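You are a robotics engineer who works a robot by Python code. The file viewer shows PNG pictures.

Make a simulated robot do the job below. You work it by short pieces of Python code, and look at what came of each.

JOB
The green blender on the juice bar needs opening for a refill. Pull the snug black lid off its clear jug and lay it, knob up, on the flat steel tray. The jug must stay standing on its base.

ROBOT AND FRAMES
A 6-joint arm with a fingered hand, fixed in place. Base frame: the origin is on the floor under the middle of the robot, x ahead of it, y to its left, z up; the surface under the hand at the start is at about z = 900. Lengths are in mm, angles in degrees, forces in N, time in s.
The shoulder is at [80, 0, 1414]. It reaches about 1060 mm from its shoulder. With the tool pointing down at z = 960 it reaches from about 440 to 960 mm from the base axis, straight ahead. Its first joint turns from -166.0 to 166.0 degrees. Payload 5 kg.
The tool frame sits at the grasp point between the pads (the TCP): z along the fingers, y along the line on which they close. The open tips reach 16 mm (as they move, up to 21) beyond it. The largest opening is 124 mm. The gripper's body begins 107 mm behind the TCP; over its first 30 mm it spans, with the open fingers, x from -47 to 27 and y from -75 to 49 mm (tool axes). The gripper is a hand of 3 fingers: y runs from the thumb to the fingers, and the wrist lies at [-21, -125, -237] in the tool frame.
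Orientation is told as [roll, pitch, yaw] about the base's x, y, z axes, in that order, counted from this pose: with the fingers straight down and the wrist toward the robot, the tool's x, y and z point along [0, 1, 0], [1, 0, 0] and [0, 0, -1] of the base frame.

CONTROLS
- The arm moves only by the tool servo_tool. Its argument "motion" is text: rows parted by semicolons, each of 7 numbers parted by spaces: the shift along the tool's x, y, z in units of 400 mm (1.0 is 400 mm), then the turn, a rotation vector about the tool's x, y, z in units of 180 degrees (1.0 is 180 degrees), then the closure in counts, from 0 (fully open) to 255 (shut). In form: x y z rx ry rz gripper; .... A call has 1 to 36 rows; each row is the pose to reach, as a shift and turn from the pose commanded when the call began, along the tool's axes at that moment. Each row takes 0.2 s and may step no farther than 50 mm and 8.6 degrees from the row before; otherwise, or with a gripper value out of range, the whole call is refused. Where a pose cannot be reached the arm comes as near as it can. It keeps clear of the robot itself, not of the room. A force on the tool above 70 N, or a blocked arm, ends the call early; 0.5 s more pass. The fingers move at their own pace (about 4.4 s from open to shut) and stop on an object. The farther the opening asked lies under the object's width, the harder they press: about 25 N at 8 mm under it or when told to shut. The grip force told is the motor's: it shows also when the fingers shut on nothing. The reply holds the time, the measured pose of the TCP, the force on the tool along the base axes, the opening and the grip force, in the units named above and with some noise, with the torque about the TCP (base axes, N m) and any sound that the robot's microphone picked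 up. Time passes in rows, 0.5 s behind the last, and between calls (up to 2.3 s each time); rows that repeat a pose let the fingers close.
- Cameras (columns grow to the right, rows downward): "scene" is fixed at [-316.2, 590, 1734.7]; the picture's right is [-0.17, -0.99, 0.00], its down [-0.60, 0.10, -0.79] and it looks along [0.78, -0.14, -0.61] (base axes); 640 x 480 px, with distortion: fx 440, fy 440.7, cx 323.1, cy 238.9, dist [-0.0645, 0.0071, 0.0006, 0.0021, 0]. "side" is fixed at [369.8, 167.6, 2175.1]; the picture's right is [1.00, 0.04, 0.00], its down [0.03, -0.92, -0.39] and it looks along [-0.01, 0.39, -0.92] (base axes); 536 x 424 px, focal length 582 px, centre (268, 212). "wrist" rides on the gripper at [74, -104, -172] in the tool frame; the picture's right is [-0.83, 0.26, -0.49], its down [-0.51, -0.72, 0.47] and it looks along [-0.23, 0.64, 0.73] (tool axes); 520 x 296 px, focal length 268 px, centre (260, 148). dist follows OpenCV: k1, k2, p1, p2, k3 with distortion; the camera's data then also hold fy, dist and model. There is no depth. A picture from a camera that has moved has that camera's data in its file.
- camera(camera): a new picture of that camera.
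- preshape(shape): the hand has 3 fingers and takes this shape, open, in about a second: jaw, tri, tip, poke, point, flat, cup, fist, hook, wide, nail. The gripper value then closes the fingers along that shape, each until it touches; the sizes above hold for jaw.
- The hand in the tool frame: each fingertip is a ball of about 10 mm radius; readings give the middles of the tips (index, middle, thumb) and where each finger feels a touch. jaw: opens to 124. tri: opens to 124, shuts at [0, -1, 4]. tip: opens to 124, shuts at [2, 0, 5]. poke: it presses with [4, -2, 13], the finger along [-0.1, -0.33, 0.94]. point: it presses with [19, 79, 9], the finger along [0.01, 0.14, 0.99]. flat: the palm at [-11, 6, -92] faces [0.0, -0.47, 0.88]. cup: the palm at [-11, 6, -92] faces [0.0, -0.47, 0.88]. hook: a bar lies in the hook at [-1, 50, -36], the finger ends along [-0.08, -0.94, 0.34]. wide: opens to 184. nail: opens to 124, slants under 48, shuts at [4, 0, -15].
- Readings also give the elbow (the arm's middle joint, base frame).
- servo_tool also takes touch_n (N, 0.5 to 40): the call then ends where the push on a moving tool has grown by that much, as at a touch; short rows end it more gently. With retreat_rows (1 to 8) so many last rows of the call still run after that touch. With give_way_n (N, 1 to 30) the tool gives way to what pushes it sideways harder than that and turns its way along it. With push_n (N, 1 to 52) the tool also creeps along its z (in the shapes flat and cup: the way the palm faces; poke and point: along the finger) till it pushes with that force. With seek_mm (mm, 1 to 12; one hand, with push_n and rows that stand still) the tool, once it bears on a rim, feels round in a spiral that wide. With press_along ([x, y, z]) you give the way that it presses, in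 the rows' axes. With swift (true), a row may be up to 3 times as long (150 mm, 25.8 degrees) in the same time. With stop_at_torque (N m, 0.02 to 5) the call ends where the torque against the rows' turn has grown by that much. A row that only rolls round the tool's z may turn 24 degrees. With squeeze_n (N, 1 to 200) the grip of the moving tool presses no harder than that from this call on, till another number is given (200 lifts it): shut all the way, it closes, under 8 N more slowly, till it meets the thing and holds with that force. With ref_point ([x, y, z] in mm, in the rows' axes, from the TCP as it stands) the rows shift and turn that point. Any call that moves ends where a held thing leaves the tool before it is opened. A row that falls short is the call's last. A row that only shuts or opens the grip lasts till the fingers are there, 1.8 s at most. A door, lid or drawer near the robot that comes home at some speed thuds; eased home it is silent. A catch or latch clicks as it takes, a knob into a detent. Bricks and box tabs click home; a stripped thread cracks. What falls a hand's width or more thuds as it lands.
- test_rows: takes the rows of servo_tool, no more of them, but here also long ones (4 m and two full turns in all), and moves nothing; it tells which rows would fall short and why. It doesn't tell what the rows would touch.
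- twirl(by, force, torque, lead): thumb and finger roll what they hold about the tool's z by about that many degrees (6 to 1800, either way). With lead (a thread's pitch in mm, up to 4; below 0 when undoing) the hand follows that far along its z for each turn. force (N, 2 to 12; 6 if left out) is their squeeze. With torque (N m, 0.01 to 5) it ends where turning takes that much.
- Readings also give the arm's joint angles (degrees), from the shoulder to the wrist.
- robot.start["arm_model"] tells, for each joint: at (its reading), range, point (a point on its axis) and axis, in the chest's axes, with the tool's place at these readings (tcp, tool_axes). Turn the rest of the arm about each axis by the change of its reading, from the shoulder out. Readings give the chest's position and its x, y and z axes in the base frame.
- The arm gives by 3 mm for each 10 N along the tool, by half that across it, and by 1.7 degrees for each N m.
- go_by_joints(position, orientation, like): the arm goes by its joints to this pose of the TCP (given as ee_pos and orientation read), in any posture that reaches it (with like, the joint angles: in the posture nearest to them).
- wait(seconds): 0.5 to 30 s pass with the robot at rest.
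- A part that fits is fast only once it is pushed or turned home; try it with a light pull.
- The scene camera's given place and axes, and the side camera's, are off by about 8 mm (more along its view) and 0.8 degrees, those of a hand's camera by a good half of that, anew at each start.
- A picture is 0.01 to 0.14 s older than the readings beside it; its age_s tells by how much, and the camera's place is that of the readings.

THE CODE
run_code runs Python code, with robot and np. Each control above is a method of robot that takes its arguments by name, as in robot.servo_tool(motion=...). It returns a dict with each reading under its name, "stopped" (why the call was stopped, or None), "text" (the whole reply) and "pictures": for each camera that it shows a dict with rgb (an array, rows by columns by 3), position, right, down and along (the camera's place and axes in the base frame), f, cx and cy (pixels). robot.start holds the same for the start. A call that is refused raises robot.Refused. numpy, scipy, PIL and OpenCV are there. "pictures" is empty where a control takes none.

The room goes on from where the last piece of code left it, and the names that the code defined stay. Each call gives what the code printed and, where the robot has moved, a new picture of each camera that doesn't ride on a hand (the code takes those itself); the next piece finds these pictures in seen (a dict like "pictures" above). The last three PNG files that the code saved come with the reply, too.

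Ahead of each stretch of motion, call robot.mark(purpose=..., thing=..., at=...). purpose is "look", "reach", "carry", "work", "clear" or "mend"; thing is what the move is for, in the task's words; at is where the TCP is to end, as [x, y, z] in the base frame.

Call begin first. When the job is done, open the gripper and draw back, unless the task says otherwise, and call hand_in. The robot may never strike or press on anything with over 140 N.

Request:
begin()

```text
The code runs in /workdir/runs/start0.
t: 0.0
ee_pos: [783.0, -0.2, 1131.9]
orientation: [0.0, 0.1, 0.0]
contact_force: [-0.3, 0.0, -0.3]
wrist_torque: [0.02, -0.04, -0.02]
finger_gap: 123.8
finger_force: 0.0
shape: jaw
fingertips: [[9.7, 71.0, 3.5], [-15.7, 72.7, 5.1], [-0.1, -72.0, 1.7]]
joint angles: [2.0, 40.8, 0.0, 96.8, 1.3, -100.5, -1.4]
elbow: [378.0, -10.9, 1127.5]
chest position: [-0.3, -0.0, 1413.0]
chest axes: [[1.0, 0.0, 0.0], [0.0, 1.0, 0.0], [0.0, 0.0, 1.0]]
at 0 s; pictures: scene, side
```

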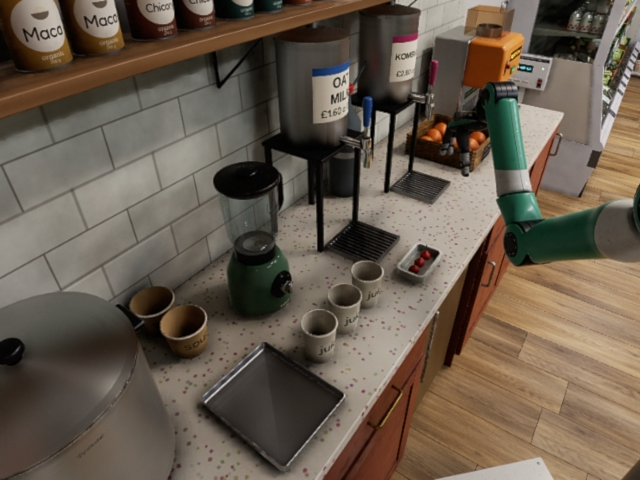

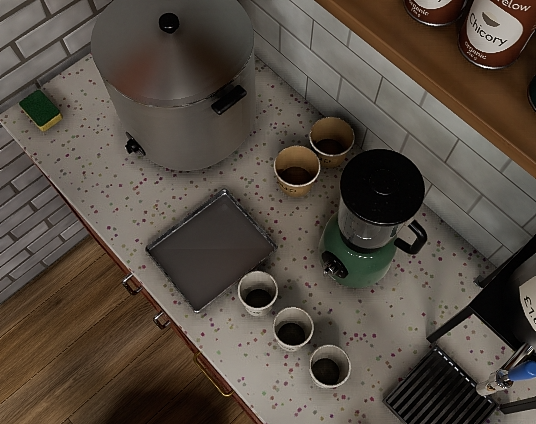

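```python
from PIL import Image
import cv2
s=robot.start
print({k:v for k,v in s.items() if k not in('pictures',)})
for n,p in s['pictures'].items():
    print(n,{k:v for k,v in p.items() if k!='rgb'})
def crop(p,box,sc,name,gamma=1.0):
    a=p['rgb'].astype(float)/255
    a=(a**gamma*255).astype(np.uint8)
    im=Image.fromarray(a).crop(box)
    im=im.resize((im.width*sc,im.height*sc),Image.BICUBIC); im.save(name)
crop(s['pictures']['scene'],(190,140,330,330),6,'a.png',0.6)
crop(s['pictures']['side'],(300,130,450,300),6,'b.png',0.6)
w=robot.camera(camera='wrist')
print(w['text'])
Image.fromarray(w['pictures']['wrist']['rgb']).resize((1040,592)).save('c.png')
```

```text
{'stopped': None, 'text': 't: 0.0\nee_pos: [783.0, -0.2, 1131.9]\norientation: [0.0, 0.1, 0.0]\ncontact_force: [-0.3, 0.0, -0.3]\nwrist_torque: [0.02, -0.04, -0.02]\nfinger_gap: 123.8\nfinger_force: 0.0\nshape: jaw\nfingertips: [[9.7, 71.0, 3.5], [-15.7, 72.7, 5.1], [-0.1, -72.0, 1.7]]\njoint angles: [2.0, 40.8, 0.0, 96.8, 1.3, -100.5, -1.4]\nelbow: [378.0, -10.9, 1127.5]\nchest position: [-0.3, -0.0, 1413.0]\nchest axes: [[1.0, 0.0, 0.0], [0.0, 1.0, 0.0], [0.0, 0.0, 1.0]]', 't': 0.0, 'ee_pos': [783.0, -0.2, 1131.9], 'orientation': [0.0, 0.1, 0.0], 'contact_force': [-0.3, 0.0, -0.3], 'wrist_torque': [0.02, -0.04, -0.02], 'finger_gap': 123.8, 'finger_force': 0.0, 'shape': 'jaw', 'fingertips': [[9.7, 71.0, 3.5], [-15.7, 72.7, 5.1], [-0.1, -72.0, 1.7]], 'joint angles': [2.0, 40.8, 0.0, 96.8, 1.3, -100.5, -1.4], 'elbow': [378.0, -10.9, 1127.5], 'chest position': [-0.3, -0.0, 1413.0], 'chest axes': [[1.0, 0.0, 0.0], [0.0, 1.0, 0.0], [0.0, 0.0, 1.0]], 'arm_model': {'at': [2.05, 40.77, 0.0, 96.77, 1.25, -100.55, -1.4], 'range': [[-164.0, 164.0], [-66.0, 124.0], [0.0, 0.0], [2.0, 147.0], [-164.0, 164.0], [-115.0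, 55.0], [-172.0, 172.0]], 'point': [[79.9, 0.0, 106.9], [79.9, 0.0, 0.2], [161.2, -2.9, -94.1], [380.8, -10.7, -288.2], [489.4, -14.6, -228.1], [658.2, -20.7, -43.5], [700.4, -20.7, -99.4]], 'axis': [[0.0, 0.0, -1.0], [-0.0357, -0.9994, 0.0], [0.0, 0.0, 0.0], [-0.0357, -0.9994, 0.0], [0.6747, -0.0241, 0.7377], [-0.0196, -0.9997, -0.0148], [0.6019, 0.0, -0.7986]], 'slides': [False, False, False, False, False, False, False], 'tcp': [783.1, 0.7, -281.0], 'tool_axes': [[0.0001, 1.0, 0.0001], [1.0, -0.0001, 0.0001], [0.0001, 0.0001, -1.0]]}}
scene {'position': array([-316.2,  590. , 1734.7]), 'right': array([-0.1704, -0.9854,  0.    ]), 'down': array([-0.5981,  0.1034, -0.7947]), 'along': array([ 0.7831, -0.1354, -0.607 ]), 'f': 440.0, 'cx': 323.1, 'cy': 238.9, 'fy': 440.7, 'dist': array([-0.0645,  0.0071,  0.0006,  0.0021,  0.    ]), 'model': 'radial', 'age_s': 0.085}
wrist {'position': array([ 679.6,   75.8, 1301.7]), 'right': array([ 0.2629, -0.8301,  0.4919]), 'down': array([-0.7219, -0.5074, -0.4705]), 'along': array([ 0.6402, -0.2313, -0.7326]), 'f': 267.8, 'cx': 260.0, 'cy': 148.0, 'age_s': 0.019}
side {'position': array([ 369.8,  167.6, 2175.1]), 'right': array([0.9993, 0.0364, 0.    ]), 'down': array([ 0.0334, -0.919 , -0.3928]), 'along': array([-0.0143,  0.3926, -0.9196]), 'f': 582.5, 'cx': 268.0, 'cy': 212.0, 'age_s': 0.054}
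taken
at 0 s; pictures: a.png, b.png, c.png
```

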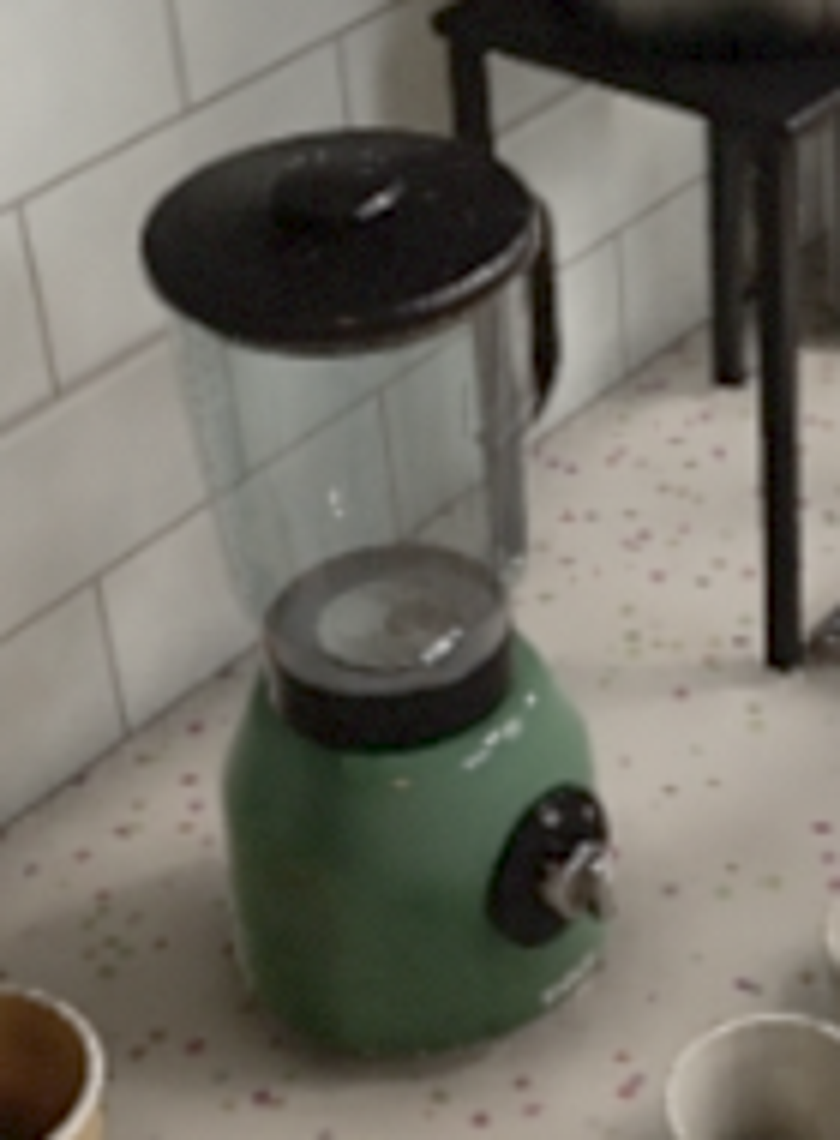

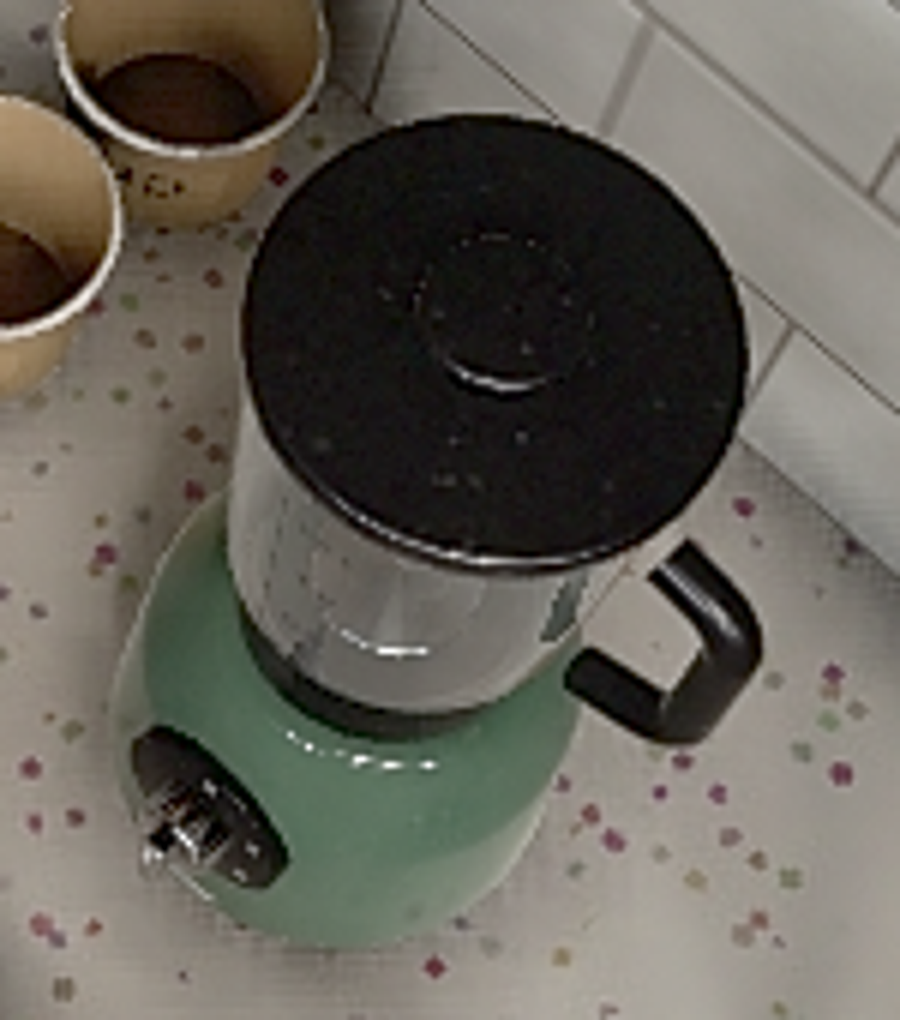

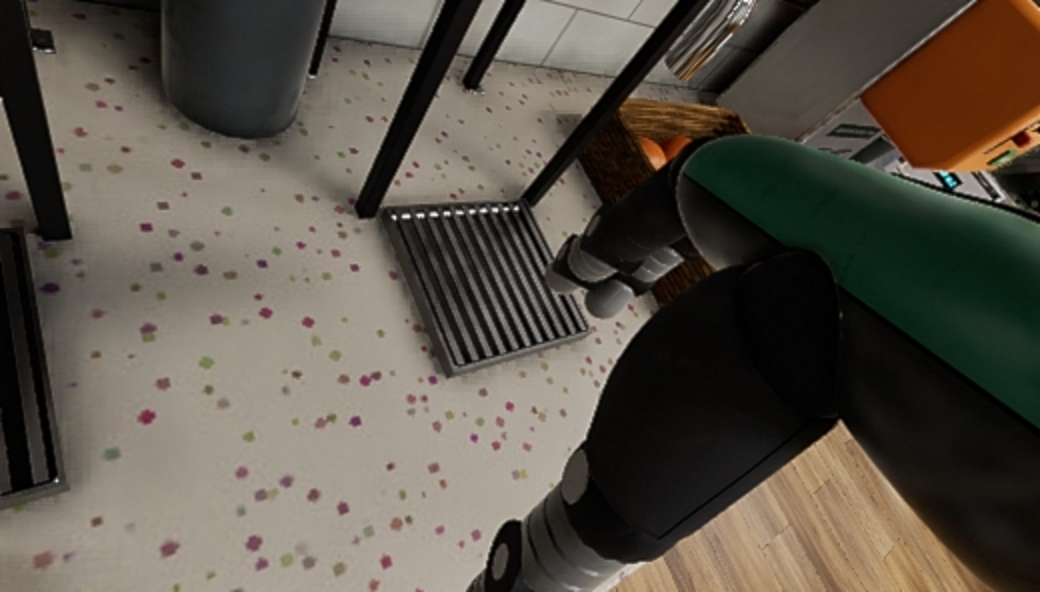

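```python
P=s['pictures']
def ray(p,u,v):
    if 'dist' in p:
        K=np.array([[p['f'],0,p['cx']],[0,p['fy'],p['cy']],[0,0,1]])
        x,y=cv2.undistortPoints(np.array([[[u,v]]],float),K,np.array(p['dist']))[0,0]
    else:
        x,y=(u-p['cx'])/p['f'],(v-p['cy'])/p['f']
    d=np.array(p['along'])+x*np.array(p['right'])+y*np.array(p['down'])
    return np.array(p['position']),d/np.linalg.norm(d)
def proj(p,X):
    X=np.atleast_2d(X)-p['position']
    c=np.stack([X@p['right'],X@p['down'],X@p['along']],1)
    K=np.array([[p['f'],0,p['cx']],[0,p.get('fy',p['f']),p['cy']],[0,0,1]])
    return cv2.projectPoints(c,np.zeros(3),np.zeros(3),K,np.array(p.get('dist',np.zeros(5)),float))[0][:,0]
def onz(p,u,v,z):
    o,d=ray(p,u,v); return o+d*(z-o[2])/d[2]
def tri(*obs):
    A=np.zeros((3,3));b=np.zeros(3);R=[]
    for p,u,v in obs:
        o,d=ray(p,u,v);M=np.eye(3)-np.outer(d,d);A+=M;b+=M@o;R.append((M,o))
    X=np.linalg.solve(A,b)
    return X.round(1),[round(float(np.linalg.norm(M@(X-o))),1) for M,o in R]
def avg(cam,n=8):
    ps=[robot.camera(camera=cam)['pictures'][cam] for i in range(n)]
    p=dict(ps[0]);p['rgb']=np.mean([q['rgb'].astype(float) for q in ps],0);return p
sc=avg('scene');sd=avg('side')
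print('lid',tri((sc,190+342/6,140+232/6),(sd,300+497/6,130+338/6)))
print('knob',tri((sc,190+338/6,140+188/6),(sd,300+503/6,130+312/6)))
for a,b in [((264,343),(276,247)),((345,395),(197,313)),((284,471),(146,249)),((201,401),(225,189))]:
    print('tray',tri((sc,*a),(sd,*b)),onz(sc,*a,915),onz(sd,*b,915))
for a,b in [((319,322),(258,290)),((345,295),(293,326)),((367,271),(330,365)),((184,321),(297,166)),((152,301),(332,135))]:
    print('cup',tri((sc,*a),(sd,*b)))
crop(sc,(0,0,640,480),2,'a.png',0.7)
crop(sd,(0,0,536,424),2,'b.png',0.7)
crop(sc,(205,150,295,210),12,'c.png',0.45)
```

```text
lid (array([ 553.9,  614. , 1252.6]), [3.5, 3.5])
knob (array([ 552.3,  613.3, 1271.6]), [3.2, 3.2])
tray (array([370.6, 615.9, 914.4]), [3.3, 3.3]) [368.04522754 613.00426845 915.        ] [371.71200161 619.00278946 915.        ]
tray (array([202.2, 456.7, 914.8]), [3.1, 3.1]) [200.30152916 454.09924057 915.        ] [203.55047291 459.52107796 915.        ]
tray (array([ 70.1, 602.2, 904.9]), [4.8, 4.8]) [ 62.96616899 597.82359529 915.        ] [ 74.33744715 603.31127798 915.        ]
tray (array([243.2, 760.3, 907.3]), [4.7, 4.7]) [235.41011243 754.31282192 915.        ] [245.2146671  761.62715314 915.        ]
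cup (array([ 336. ,  489.4, 1001.6]), [3.0, 3.0])
cup (array([ 409.4,  416.2, 1001.6]), [4.1, 4.1])
cup (array([ 484.1,  342.8, 1000.1]), [3.3, 3.3])
cup (array([413. , 793.2, 976.7]), [3.9, 3.9])
cup (array([494.4, 877.9, 975.2]), [5.4, 5.4])
at 0 s; pictures: a.png, b.png, c.png
```

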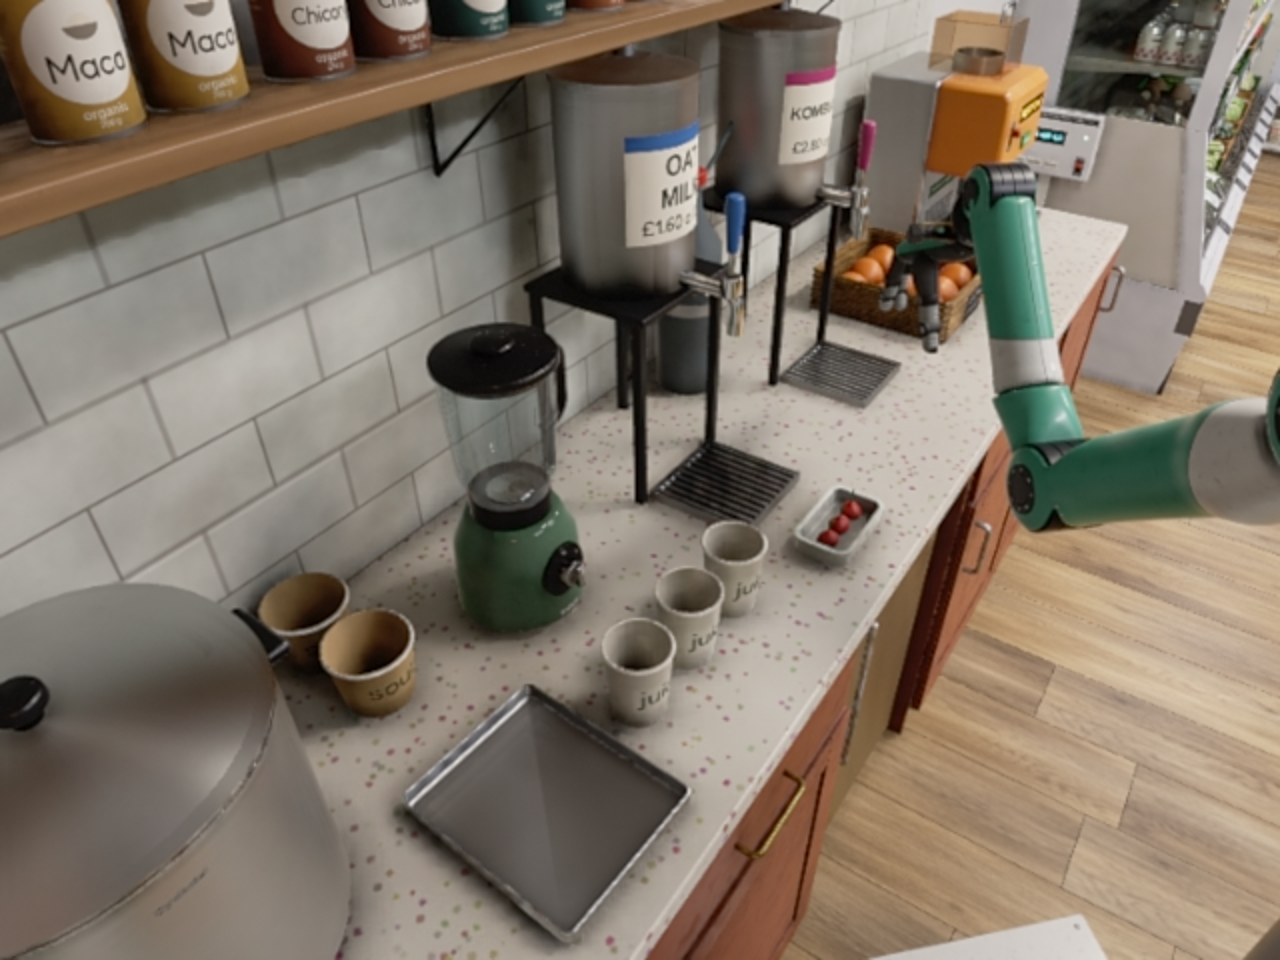

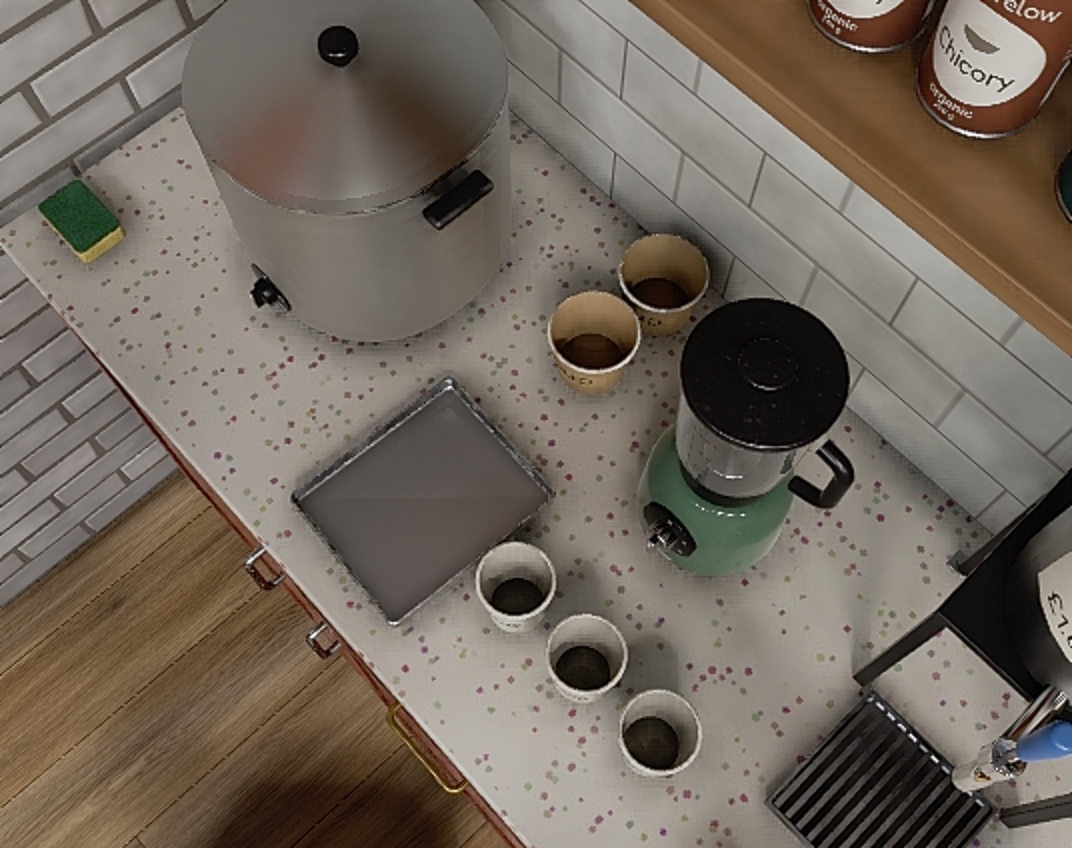

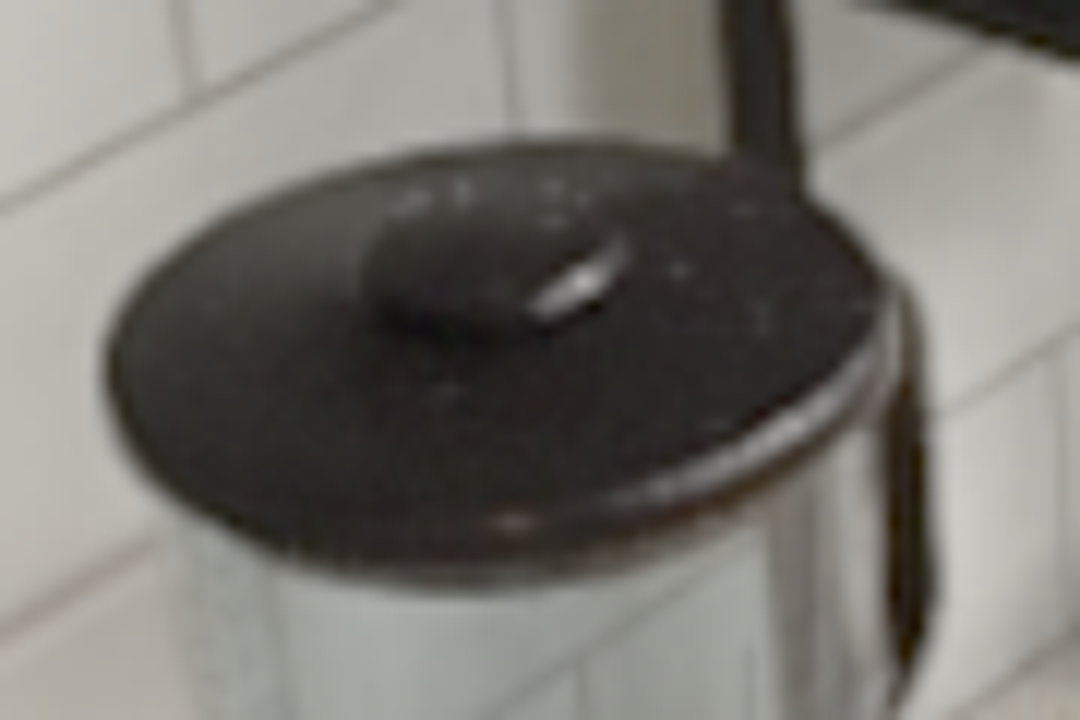

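```python
from scipy.spatial.transform import Rotation as Rot, Slerp
from scipy.optimize import least_squares
def plane(p,a,b):
    o,d1=ray(p,*a);_,d2=ray(p,*b);n=np.cross(d1,d2);return n/np.linalg.norm(n),o
def online(pl,p,u,v):
    n,o=pl;o2,d=ray(p,u,v);return o2+d*((o-o2)@n)/(d@n)
pl=plane(sd,(315,0),(536,179))
for uv in [(0,118),(150,70),(300,23)]: 
    X=online(pl,sc,*uv);print('shelf low front edge',X.round(),(X[0]+X[1])/2**.5)
print('lid along',(553+614)/2**.5)
print('tap',tri((sc,367,166),(sd,481,389)),tri((sc,367,124),(sd,512,374)))
print('stand foot',tri((sc,321,250),(sd,430,339)))
print('pot knob',tri((sc,10,349),(sd,169,22)))
print('pot handle',tri((sc,139,326),(sd,215,108)))
print('base',onz(sd,357,254,900),onz(sc,261,290,900))
# lid outline fit
def edge_pts(p,c,r0,r1,angs):
    from scipy.ndimage import map_coordinates
    g=p['rgb'].mean(2);out=[]
    for a in np.radians(angs):
        rr=np.arange(r0,r1,0.1);u=c[0]+rr*np.cos(a);v=c[1]+rr*np.sin(a)
        val=map_coordinates(g,[v,u],order=1);d=val[15:]-val[:-15];i=np.argmax(d)
        out.append((u[i+7],v[i+7]))
    return np.array(out)
e=edge_pts(sd,(382.5,186.5),33,46,np.arange(150,400,8))
W=np.array([onz(sd,*q,1252) for q in e])
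f=least_squares(lambda x:np.hypot(W[:,0]-x[0],W[:,1]-x[1])-x[2],[553,614,70],loss='soft_l1');print(f.x,np.abs(f.fun).mean())
am=s['arm_model']
def fk(q,pts=False):
    dq=np.radians(np.array(q)-np.array(am['at']))
    R=np.eye(3);t=np.zeros(3);PP=[]
    for i in range(7):
        ax=np.array(am['axis'][i]);pt=np.array(am['point'][i]);PP.append(R@pt+t+[-.3,0,1413])
        if np.linalg.norm(ax)<.5: continue
        Ri=Rot.from_rotvec(ax/np.linalg.norm(ax)*dq[i]).as_matrix()
        t=t+R@(pt-Ri@pt);R=R@Ri
    p=R@np.array(am['tcp'])+t+[-.3,0,1413];M=R@np.array(am['tool_axes']).T
    return (p,M,np.array(PP)) if pts else (p,M)
R0=np.array([[0,1,0],[1,0,0],[0,0,-1.]]).T
def RM(o): return Rot.from_euler('xyz',o,degrees=True).as_matrix()@R0
idx=[0,1,3,4,5,6]
def ik(p,M,q0=None):
    q0=np.array(q0 if q0 is not None else am['at'],float)
    def F(x):
        q=np.zeros(7);q[idx]=x;a,b=fk(q)
        return np.r_[a-p,200*Rot.from_matrix(b@M.T).as_rotvec()]
    r=least_squares(F,q0[idx]);q=np.zeros(7);q[idx]=r.x;return q.round(1),round(np.linalg.norm(r.fun),1)
for z in (1262,1300,1340):
  for yaw in (30,48,65):
    for pit in (0,-10):
        print(z,yaw,pit,ik(np.array([553,614,z]),RM([0,pit,yaw])))
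print(ik(np.array([221,609,940]),RM([0,0,70])),ik(np.array([221,609,940]),RM([0,0,48])))
```

```text
shelf low front edge [ 277.  914. 1528.] 842.4303611001916
shelf low front edge [ 446.  745. 1527.] 842.4492078561208
shelf low front edge [ 721.  463. 1534.] 837.1468152855695
lid along 825.1936136447009
tap (array([ 720.5,  290. , 1165.6]), [0.7, 0.7]) (array([ 726.4,  297.2, 1285.2]), [2.3, 2.3])
stand foot (array([712.6, 421.7, 897.6]), [3.3, 3.3])
pot knob (array([ 140.8,  970. , 1244.3]), [3.4, 3.4])
pot handle (array([ 236.6,  822.3, 1162. ]), [4.5, 4.5])
base [559.18538857 614.05470863 900.        ] [564.24934187 609.24905685 900.        ]
[553.71692538 619.15398525  74.22189337] 0.389501155058404
1262 30 0 (array([ -54.8,   61. ,    0. ,   78.3,  -15.1, -104.4,   16.4]), np.float64(0.0))
1262 30 -10 (array([-56.3,  54.7,   0. ,  87.8, -19.1, -98.3,  15.8]), np.float64(0.0))
1262 48 0 (array([ -51.3,   60.7,    0. ,   79.1,   -2.1, -102.8,    2.2]), np.float64(0.0))
1262 48 -10 (array([-51.5,  54.1,   0. ,  89.4,  -2.6, -96.6,   2.1]), np.float64(0.0))
1262 65 0 (array([ -48.2,   61.8,    0. ,   76.2,   10.3, -102.1,  -11.4]), np.float64(0.0))
1262 65 -10 (array([-47.1,  55.3,   0. ,  86.5,  13. , -96.1, -11. ]), np.float64(0.0))
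1300 30 0 (array([ -54.8,   65. ,    0. ,   76.7,  -15.3, -106.7,   15.8]), np.float64(0.0))
1300 30 -10 (array([ -56.3,   58.7,    0. ,   86.7,  -19.3, -100.9,   14.9]), np.float64(0.0))
1300 48 0 (array([ -51.3,   64.7,    0. ,   77.5,   -2.1, -105.2,    2.1]), np.float64(0.0))
1300 48 -10 (array([-51.5,  58.1,   0. ,  88.3,  -2.6, -99.4,   2. ]), np.float64(0.0))
1300 65 0 (array([ -48.2,   65.8,    0. ,   74.6,   10.3, -104.4,  -11. ]), np.float64(0.0))
1300 65 -10 (array([-47.1,  59.3,   0. ,  85.4,  13.1, -98.8, -10.4]), np.float64(0.0))
1340 30 0 (array([ -54.8,   69.4,    0. ,   74.3,  -15.5, -108.7,   15.2]), np.float64(0.0))
1340 30 -10 (array([ -56.3,   63.2,    0. ,   84.8,  -19.5, -103.4,   14. ]), np.float64(0.0))
1340 48 0 (array([ -51.3,   69.1,    0. ,   75.1,   -2.1, -107.2,    2. ]), np.float64(0.0))
1340 48 -10 (array([ -51.5,   62.6,    0. ,   86.4,   -2.7, -102.1,    1.9]), np.float64(0.0))
1340 65 0 (array([ -48.2,   70.2,    0. ,   72.2,   10.4, -106.3,  -10.6]), np.float64(0.0))
1340 65 -10 (array([ -47.1,   63.7,    0. ,   83.5,   13.2, -101.3,   -9.8]), np.float64(0.0))
(array([-76.2,  17.1,   0. , 102.8,  -3.8, -83.1,   5.4]), np.float64(0.0)) (array([-81.6,  18.2,   0. , 101.2, -19.5, -87.5,  28.9]), np.float64(0.0))
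at 0 s; pictures: none, as the robot has not moved
```

```python
from scipy.interpolate import CubicSpline
from scipy.spatial import cKDTree
def atxy(p,u,v,xy):
    o,d=ray(p,u,v);t=((np.array(xy)-o[:2])@d[:2])/(d[:2]@d[:2]);return (o+t*d).round()
print('blue top',atxy(sc,368,97,(726,297)))
for uv in [(321,250),(355,221),(312,203),(387,192),(410,171)]: print('foot',onz(sc,*uv,898).round())
print('stand top',atxy(sc,321,160,(712,421)),'tank top',atxy(sc,313,34,(838,420)))
cmd={'p':np.array([783.0,0,1132.0]),'M':RM([0,0,0]),'g':0}
def rows(poses):
    out=[]
    for p,M,g in poses:
        d=cmd['M'].T@(np.array(p)-cmd['p'])/400;r=Rot.from_matrix(cmd['M'].T@M).as_rotvec()/np.pi
        out.append(' '.join('%.5f'%x for x in np.r_[d,r])+' %d'%round(g))
    return '; '.join(out)
def go(poses,**k):
    r=robot.servo_tool(motion=rows(poses),**k)
    if r['stopped']: cmd.update(p=np.array(r['ee_pos']),M=RM(r['orientation']),g=poses[-1][2])
    else: cmd.update(p=np.array(poses[-1][0],float),M=poses[-1][1],g=poses[-1][2])
    print(r['text']);return r
def cyl(x,y,r,z0,z1):
    return np.array([[x+rr*np.cos(a),y+rr*np.sin(a),z] for a in np.linspace(0,6.28,40) for z in np.linspace(z0,z1,20) for rr in (r,r/2)])
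obs={'tap':cyl(723,293,16,1160,1345),'tap2':cyl(1010,10,16,1160,1345),'tank':cyl(838,420,100,1220,1510),'stand':cyl(838,420,130,900,1225),
 'jug':cyl(554,616,75,900,1255),'knob':cyl(554,616,25,1255,1275),'jh':cyl(630,540,20,1090,1230),'pot':cyl(141,970,180,900,1230),
 'cups':np.r_[cyl(336,489,42,900,1002),cyl(409,416,42,900,1002),cyl(484,343,42,900,1002)],
 'shelf':np.array([[446+t+k,745-t+k,z] for t in range(-400,700,10) for z in(1527,1560) for k in (0,30,60)])}
trees={k:cKDTree(v) for k,v in obs.items()}
hand=np.array([[x,y,z] for x in(-37,0,31) for y in np.linspace(-83,91,8) for z in np.linspace(-159,21,8)]+[[74+a,-104+b,-172+c] for a in(-25,25) for b in(-25,25) for c in (-25,25)])
def clear(poses):
    best={};q=None
    for p,M,g in poses:
        q,e=ik(p,M,q);_,_,PP=fk(q,True)
        arm=np.concatenate([np.linspace(PP[a],PP[b],10) for a,b in((1,3),(3,4),(4,5),(5,6))])
        H=hand@M.T+p
        for k,t in trees.items():
            best[k]=round(min(best.get(k,1e9),t.query(H)[0].min(),t.query(arm)[0].min()-60))
        best['q5']=min(best.get('q5',0),q[5]);best['elbz']=round(min(best.get('elbz',1e9),PP[3][2]))
    return best
def path(wp,yaws,g0,g1,n):
    wp=np.array(wp,float);d=np.r_[0,np.cumsum(np.linalg.norm(np.diff(wp,axis=0),axis=1))];d/=d[-1]
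    cs=CubicSpline(d,wp,bc_type='natural');cy=CubicSpline(d,yaws,bc_type='natural')
    t=np.arange(1,n+1)/n;u=t*t*(3-2*t)
    return [(cs(a),RM([0,0,float(cy(a))]),g0+(g1-g0)*b) for a,b in zip(u,t)]
pp=path([cmd['p'],(650,90,1215),(545,260,1305),(520,450,1345),(552,615,1325)],[0,10,27,43,52],0,75,26)
print(clear(pp),max(np.linalg.norm(np.diff([x[0] for x in pp],axis=0),axis=1)))
print(robot.test_rows(motion=rows(pp))['text'])
crop(sd,(335,142,430,232),10,'a.png',0.4)
```

```text
blue top [ 726.  297. 1356.]
foot [710. 419. 898.]
foot [841. 283. 898.]
foot [974. 406. 898.]
foot [1001.  126.  898.]
foot [1139.   -9.  898.]
stand top [ 711.  418. 1199.] tank top [ 837.  417. 1485.]
{'tap': 70, 'tap2': 123, 'tank': 123, 'stand': 126, 'jug': 49, 'knob': 29, 'jh': 88, 'pot': 340, 'cups': 181, 'shelf': 29, 'q5': np.float64(-139.2), 'elbz': 1114} 45.007673322713515
would fall short: row 7, 8, 9, 10, 11, 12, 13, 14, 15, 16, 17, 18, 19, 20, 21, 22, 23, 24, 25, 26 (row 7: joint 5 at its end (1 is at the shoulder); short by 24.0 mm and 1.0 degrees; another posture of the arm reaches the last pose)
fingertips at the last pose, as now bent (base frame): [[589.0, 677.0, 1322.0], [609.0, 663.0, 1321.0], [508.0, 559.0, 1324.0]]
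at 0 s; pictures: scene, side, a.png
```

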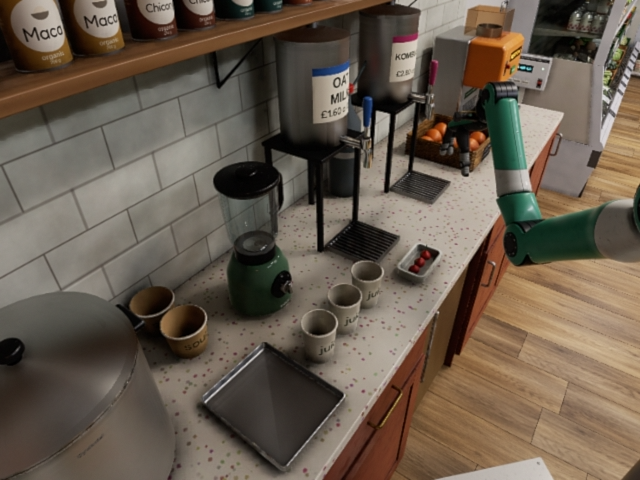

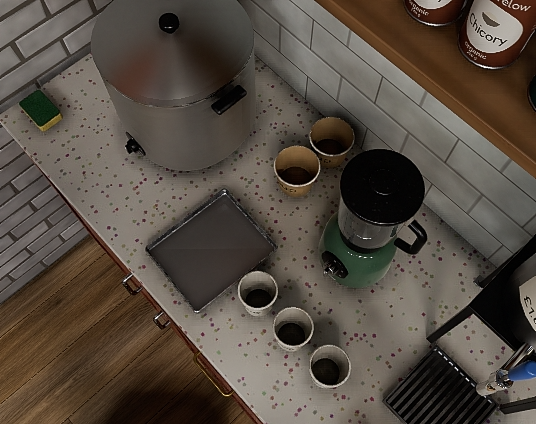

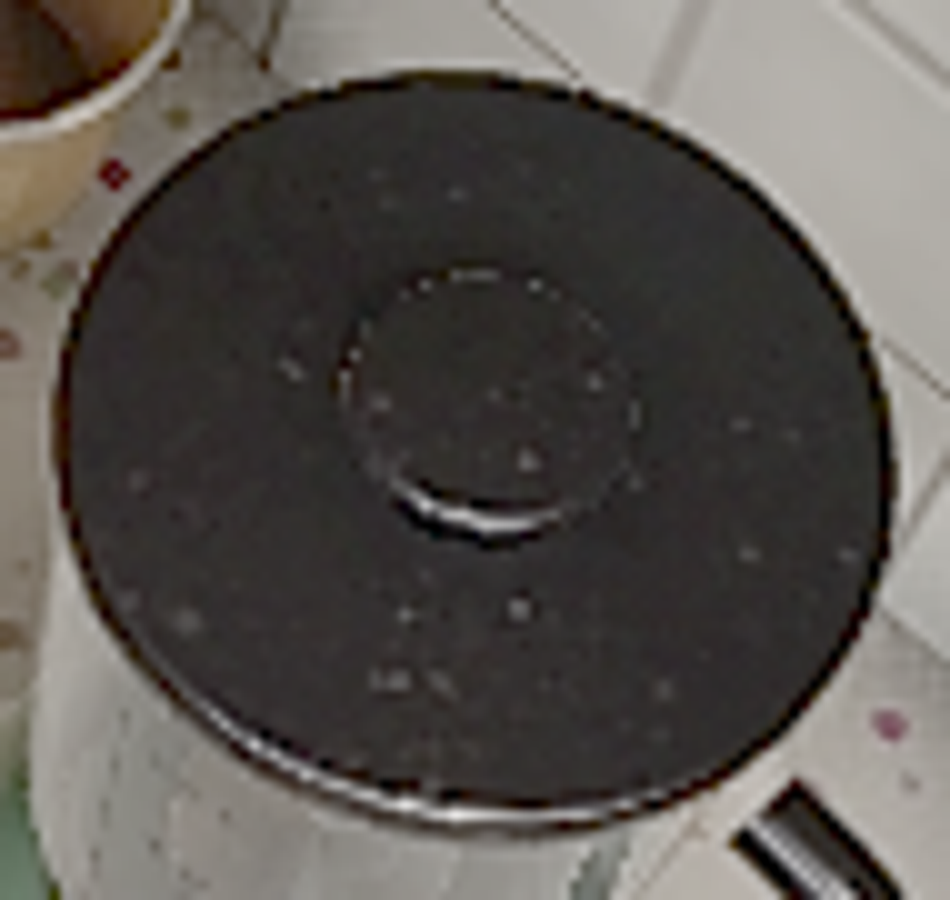

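```python
for z in (950,1050,1150,1250,1300,1340):
    line=[]
    for r in (560,600,640,680,720,760,800,828):
        for pit in range(0,-70,-3):
            q,e=ik(np.array([r,0,z]),RM([0,pit,0]))
            if q[5]>-110: break
        line.append('%d:%d(q3 %d)'%(r,pit,q[3]))
    print(z,line)
```

```text
950 ['560:0(q3 127)', '600:0(q3 121)', '640:0(q3 114)', '680:0(q3 107)', '720:0(q3 100)', '760:0(q3 92)', '800:0(q3 83)', '828:0(q3 76)']
1050 ['560:0(q3 134)', '600:0(q3 128)', '640:0(q3 121)', '680:0(q3 114)', '720:0(q3 106)', '760:0(q3 99)', '800:0(q3 90)', '828:0(q3 83)']
1150 ['560:-15(q3 146)', '600:-12(q3 138)', '640:-9(q3 130)', '680:-6(q3 121)', '720:0(q3 109)', '760:0(q3 101)', '800:0(q3 93)', '828:0(q3 86)']
1250 ['560:-30(q3 154)', '600:-27(q3 146)', '640:-24(q3 139)', '680:-18(q3 129)', '720:-15(q3 120)', '760:-9(q3 108)', '800:0(q3 92)', '828:0(q3 85)']
1300 ['560:-36(q3 156)', '600:-33(q3 149)', '640:-30(q3 141)', '680:-24(q3 131)', '720:-21(q3 123)', '760:-15(q3 111)', '800:-6(q3 96)', '828:0(q3 83)']
1340 ['560:-42(q3 158)', '600:-39(q3 151)', '640:-33(q3 142)', '680:-30(q3 134)', '720:-24(q3 123)', '760:-18(q3 112)', '800:-12(q3 100)', '828:-3(q3 85)']
at 0 s; pictures: none, as the robot has not moved
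```

```python
def pol(r,a,z): return (r*np.cos(np.radians(a)),r*np.sin(np.radians(a)),z)
def path(wp,ors,g0,g1,n):
    wp=np.array(wp,float);d=np.r_[0,np.cumsum(np.linalg.norm(np.diff(wp,axis=0),axis=1))];d/=d[-1]
    cs=CubicSpline(d,wp,bc_type='natural');cy=CubicSpline(d,np.array(ors,float),bc_type='natural')
    t=np.arange(1,n+1)/n;u=t*t*(3-2*t)
    return [(cs(a),RM(cy(a)),g0+(g1-g0)*b) for a,b in zip(u,t)]
pp=path([cmd['p'],pol(670,9,1168),pol(622,24,1222),pol(660,39,1290),pol(745,46,1325),(551,616,1315)],
        [(0,0,0),(0,-12,9),(0,-24,25),(0,-28,41),(0,-19,49),(0,0,52)],0,75,26)
print(clear(pp),max(np.linalg.norm(np.diff([x[0] for x in pp],axis=0),axis=1)))
q=None
for p,M,g in pp[::2]:
    q,e=ik(p,M,q);print(p.round(),q)
print(robot.test_rows(motion=rows(pp))['text'])
```

```text
{'tap': 44, 'tap2': 123, 'tank': 120, 'stand': 94, 'jug': 39, 'knob': 19, 'jh': 83, 'pot': 336, 'cups': 164, 'shelf': 30, 'q5': np.float64(-106.6), 'elbz': 1045} 43.06622924376733
[ 780.    2. 1133.] [   2.    40.4    0.    97.5    1.3 -100.7   -1.4]
[ 761.   16. 1138.] [   0.8   37.9    0.   102.9    1.4 -101.9   -1.4]
[ 727.   44. 1147.] [  -1.5   33.7    0.   112.1    1.3 -103.5   -1.1]
[ 683.   83. 1160.] [  -5.4   28.9    0.   122.6    1.1 -104.8   -0.7]
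[ 636.  136. 1179.] [ -11.3   24.8    0.   132.1    0.7 -104.8   -0.4]
[ 595.  202. 1202.] [-1.910e+01  2.260e+01  0.000e+00  1.386e+02  2.000e-01 -1.036e+02
 -1.000e-01]
[ 558.  274. 1231.] [-2.780e+01  2.340e+01  0.000e+00  1.412e+02 -4.000e-01 -1.025e+02
  1.000e-01]
[ 529.  348. 1262.] [ -36.    27.5    0.   139.8   -1.  -102.4    0.2]
[ 512.  422. 1293.] [ -42.7   34.3    0.   133.7   -1.1 -103.1    0.2]
[ 510.  492. 1318.] [-4.720e+01  4.280e+01  0.000e+00  1.228e+02 -5.000e-01 -1.040e+02
  1.000e-01]
[ 522.  550. 1325.] [-4.940e+01  5.190e+01  0.000e+00  1.072e+02  2.000e-01 -1.058e+02
 -1.000e-01]
[ 539.  591. 1320.] [ -50.3   60.3    0.    90.     0.6 -106.6   -0.4]
[ 550.  613. 1316.] [ -50.7   65.7    0.    78.     0.7 -105.9   -0.7]
every row is in reach
fingertips at the last pose, as now bent (base frame): [[588.0, 678.0, 1312.0], [608.0, 664.0, 1311.0], [507.0, 560.0, 1314.0]]
at 0 s; pictures: scene, side
```

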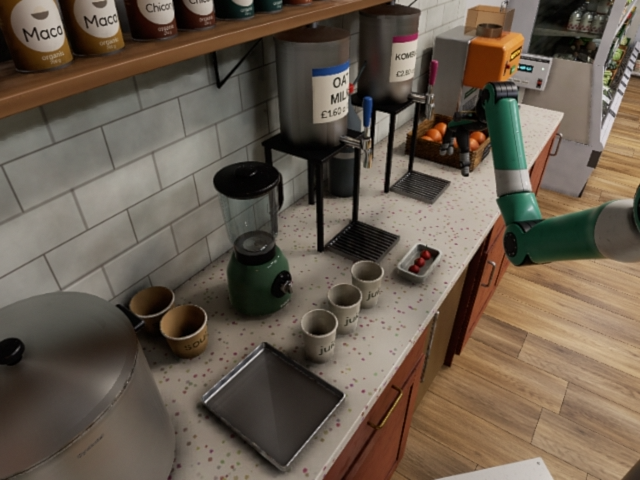

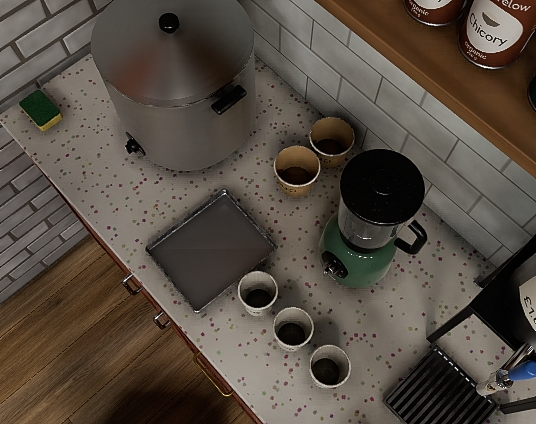

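```python
np.set_printoptions(suppress=True,precision=2)
from PIL import ImageDraw
def tips(r): return np.array(r['fingertips'])@RM(r['orientation']).T+r['ee_pos']
def over(p,box,k,name,pts=(),gamma=.6):
    crop(p,box,k,name,gamma);im=Image.open(name);d=ImageDraw.Draw(im)
    for X,col in pts:
        for u,v in proj(p,X):
            x,y=(u+.5-box[0])*k,(v+.5-box[1])*k;d.ellipse([x-2,y-2,x+2,y+2],fill=col)
    im.save(name)
_,_,PP=fk(am['at'],True)
over(sc,(420,70,560,280),5,'a.png',[(tips(s),'red'),(PP[3:],'yellow')])
```

```text
at 0 s; pictures: a.png
```

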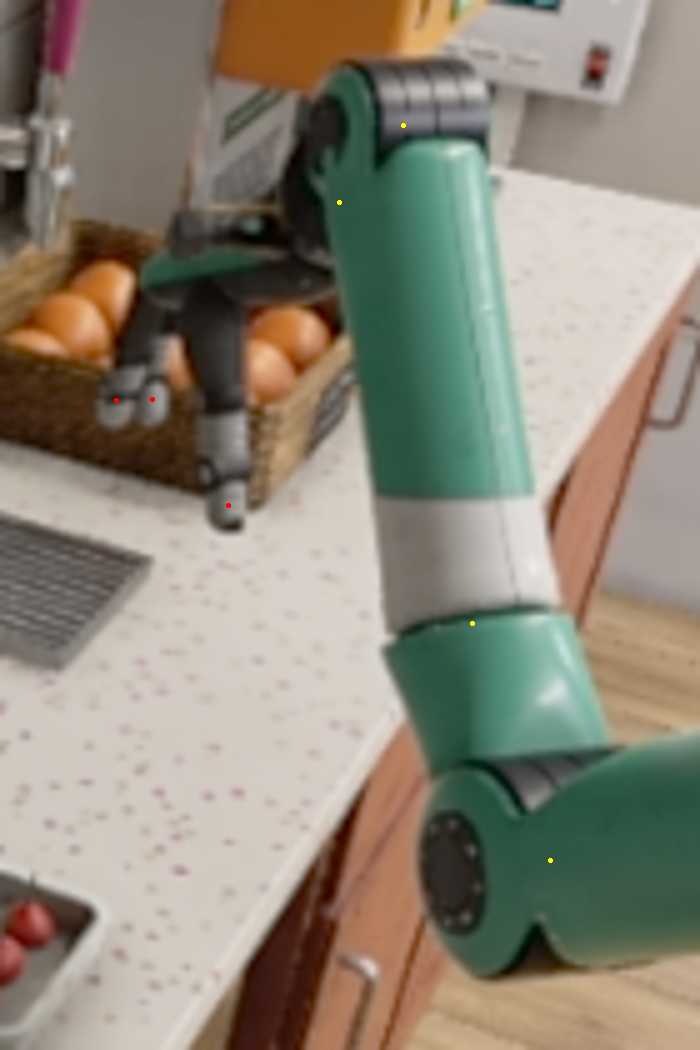

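```python
pp=path([cmd['p'],pol(668,9,1168),pol(620,24,1222),pol(658,39,1292),pol(745,46,1330),(551,616,1322)],
        [(0,0,0),(0,-11,9),(0,-23,25),(0,-27,41),(0,-19,49),(0,0,52)],0,75,26)
print(clear(pp));t=robot.test_rows(motion=rows(pp))['text'];print(t)
assert 'every row' in t
robot.mark(purpose='reach',thing="black lid's knob",at=[551,616,1322])
r=go(pp)
wr=avg('wrist');sc1=avg('scene');sd1=avg('side')
def circ(c,R,n=36): return np.array([[c[0]+R*np.cos(a),c[1]+R*np.sin(a),c[2]] for a in np.linspace(0,2*np.pi,n,endpoint=False)])
pts=[(tips(r),'red'),(circ((553,616,1253),74),'yellow'),(circ((553,616,1272),25,18),'cyan')]
over(wr,(0,0,520,296),3,'a.png',pts,.5)
over(sc1,(190,70,330,230),6,'b.png',pts)
over(sd1,(300,110,460,270),6,'c.png',pts)
```

```text
{'tap': 46, 'tap2': 123, 'tank': 121, 'stand': 95, 'jug': 45, 'knob': 26, 'jh': 88, 'pot': 338, 'cups': 164, 'shelf': 24, 'q5': np.float64(-107.0), 'elbz': 1047}
every row is in reach
fingertips at the last pose, as now bent (base frame): [[588.0, 678.0, 1319.0], [608.0, 664.0, 1318.0], [507.0, 560.0, 1321.0]]
t: 5.7
ee_pos: [550.3, 616.9, 1322.9]
orientation: [-0.1, 0.1, 52.0]
contact_force: [-0.4, 0.7, -0.2]
wrist_torque: [0.0, 0.03, 0.01]
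finger_gap: 88.9
finger_force: 0.0
shape: jaw
fingertips: [[7.7, 54.8, 5.4], [-15.1, 53.1, 6.0], [0.4, -54.4, 4.2]]
joint angles: [-51.0, 67.4, 0.0, 75.7, 0.5, -106.1, -0.7]
elbow: [330.0, 309.4, 1292.4]
joints allow a turn about the tool's z of: [70.0, -70.0]
chest position: [-0.3, 0.1, 1413.0]
chest axes: [[1.0, 0.0, -0.0001], [0.0, 1.0, 0.0], [0.0001, 0.0, 1.0]]
at 6 s; pictures: scene, side, a.png, b.png, c.png
```

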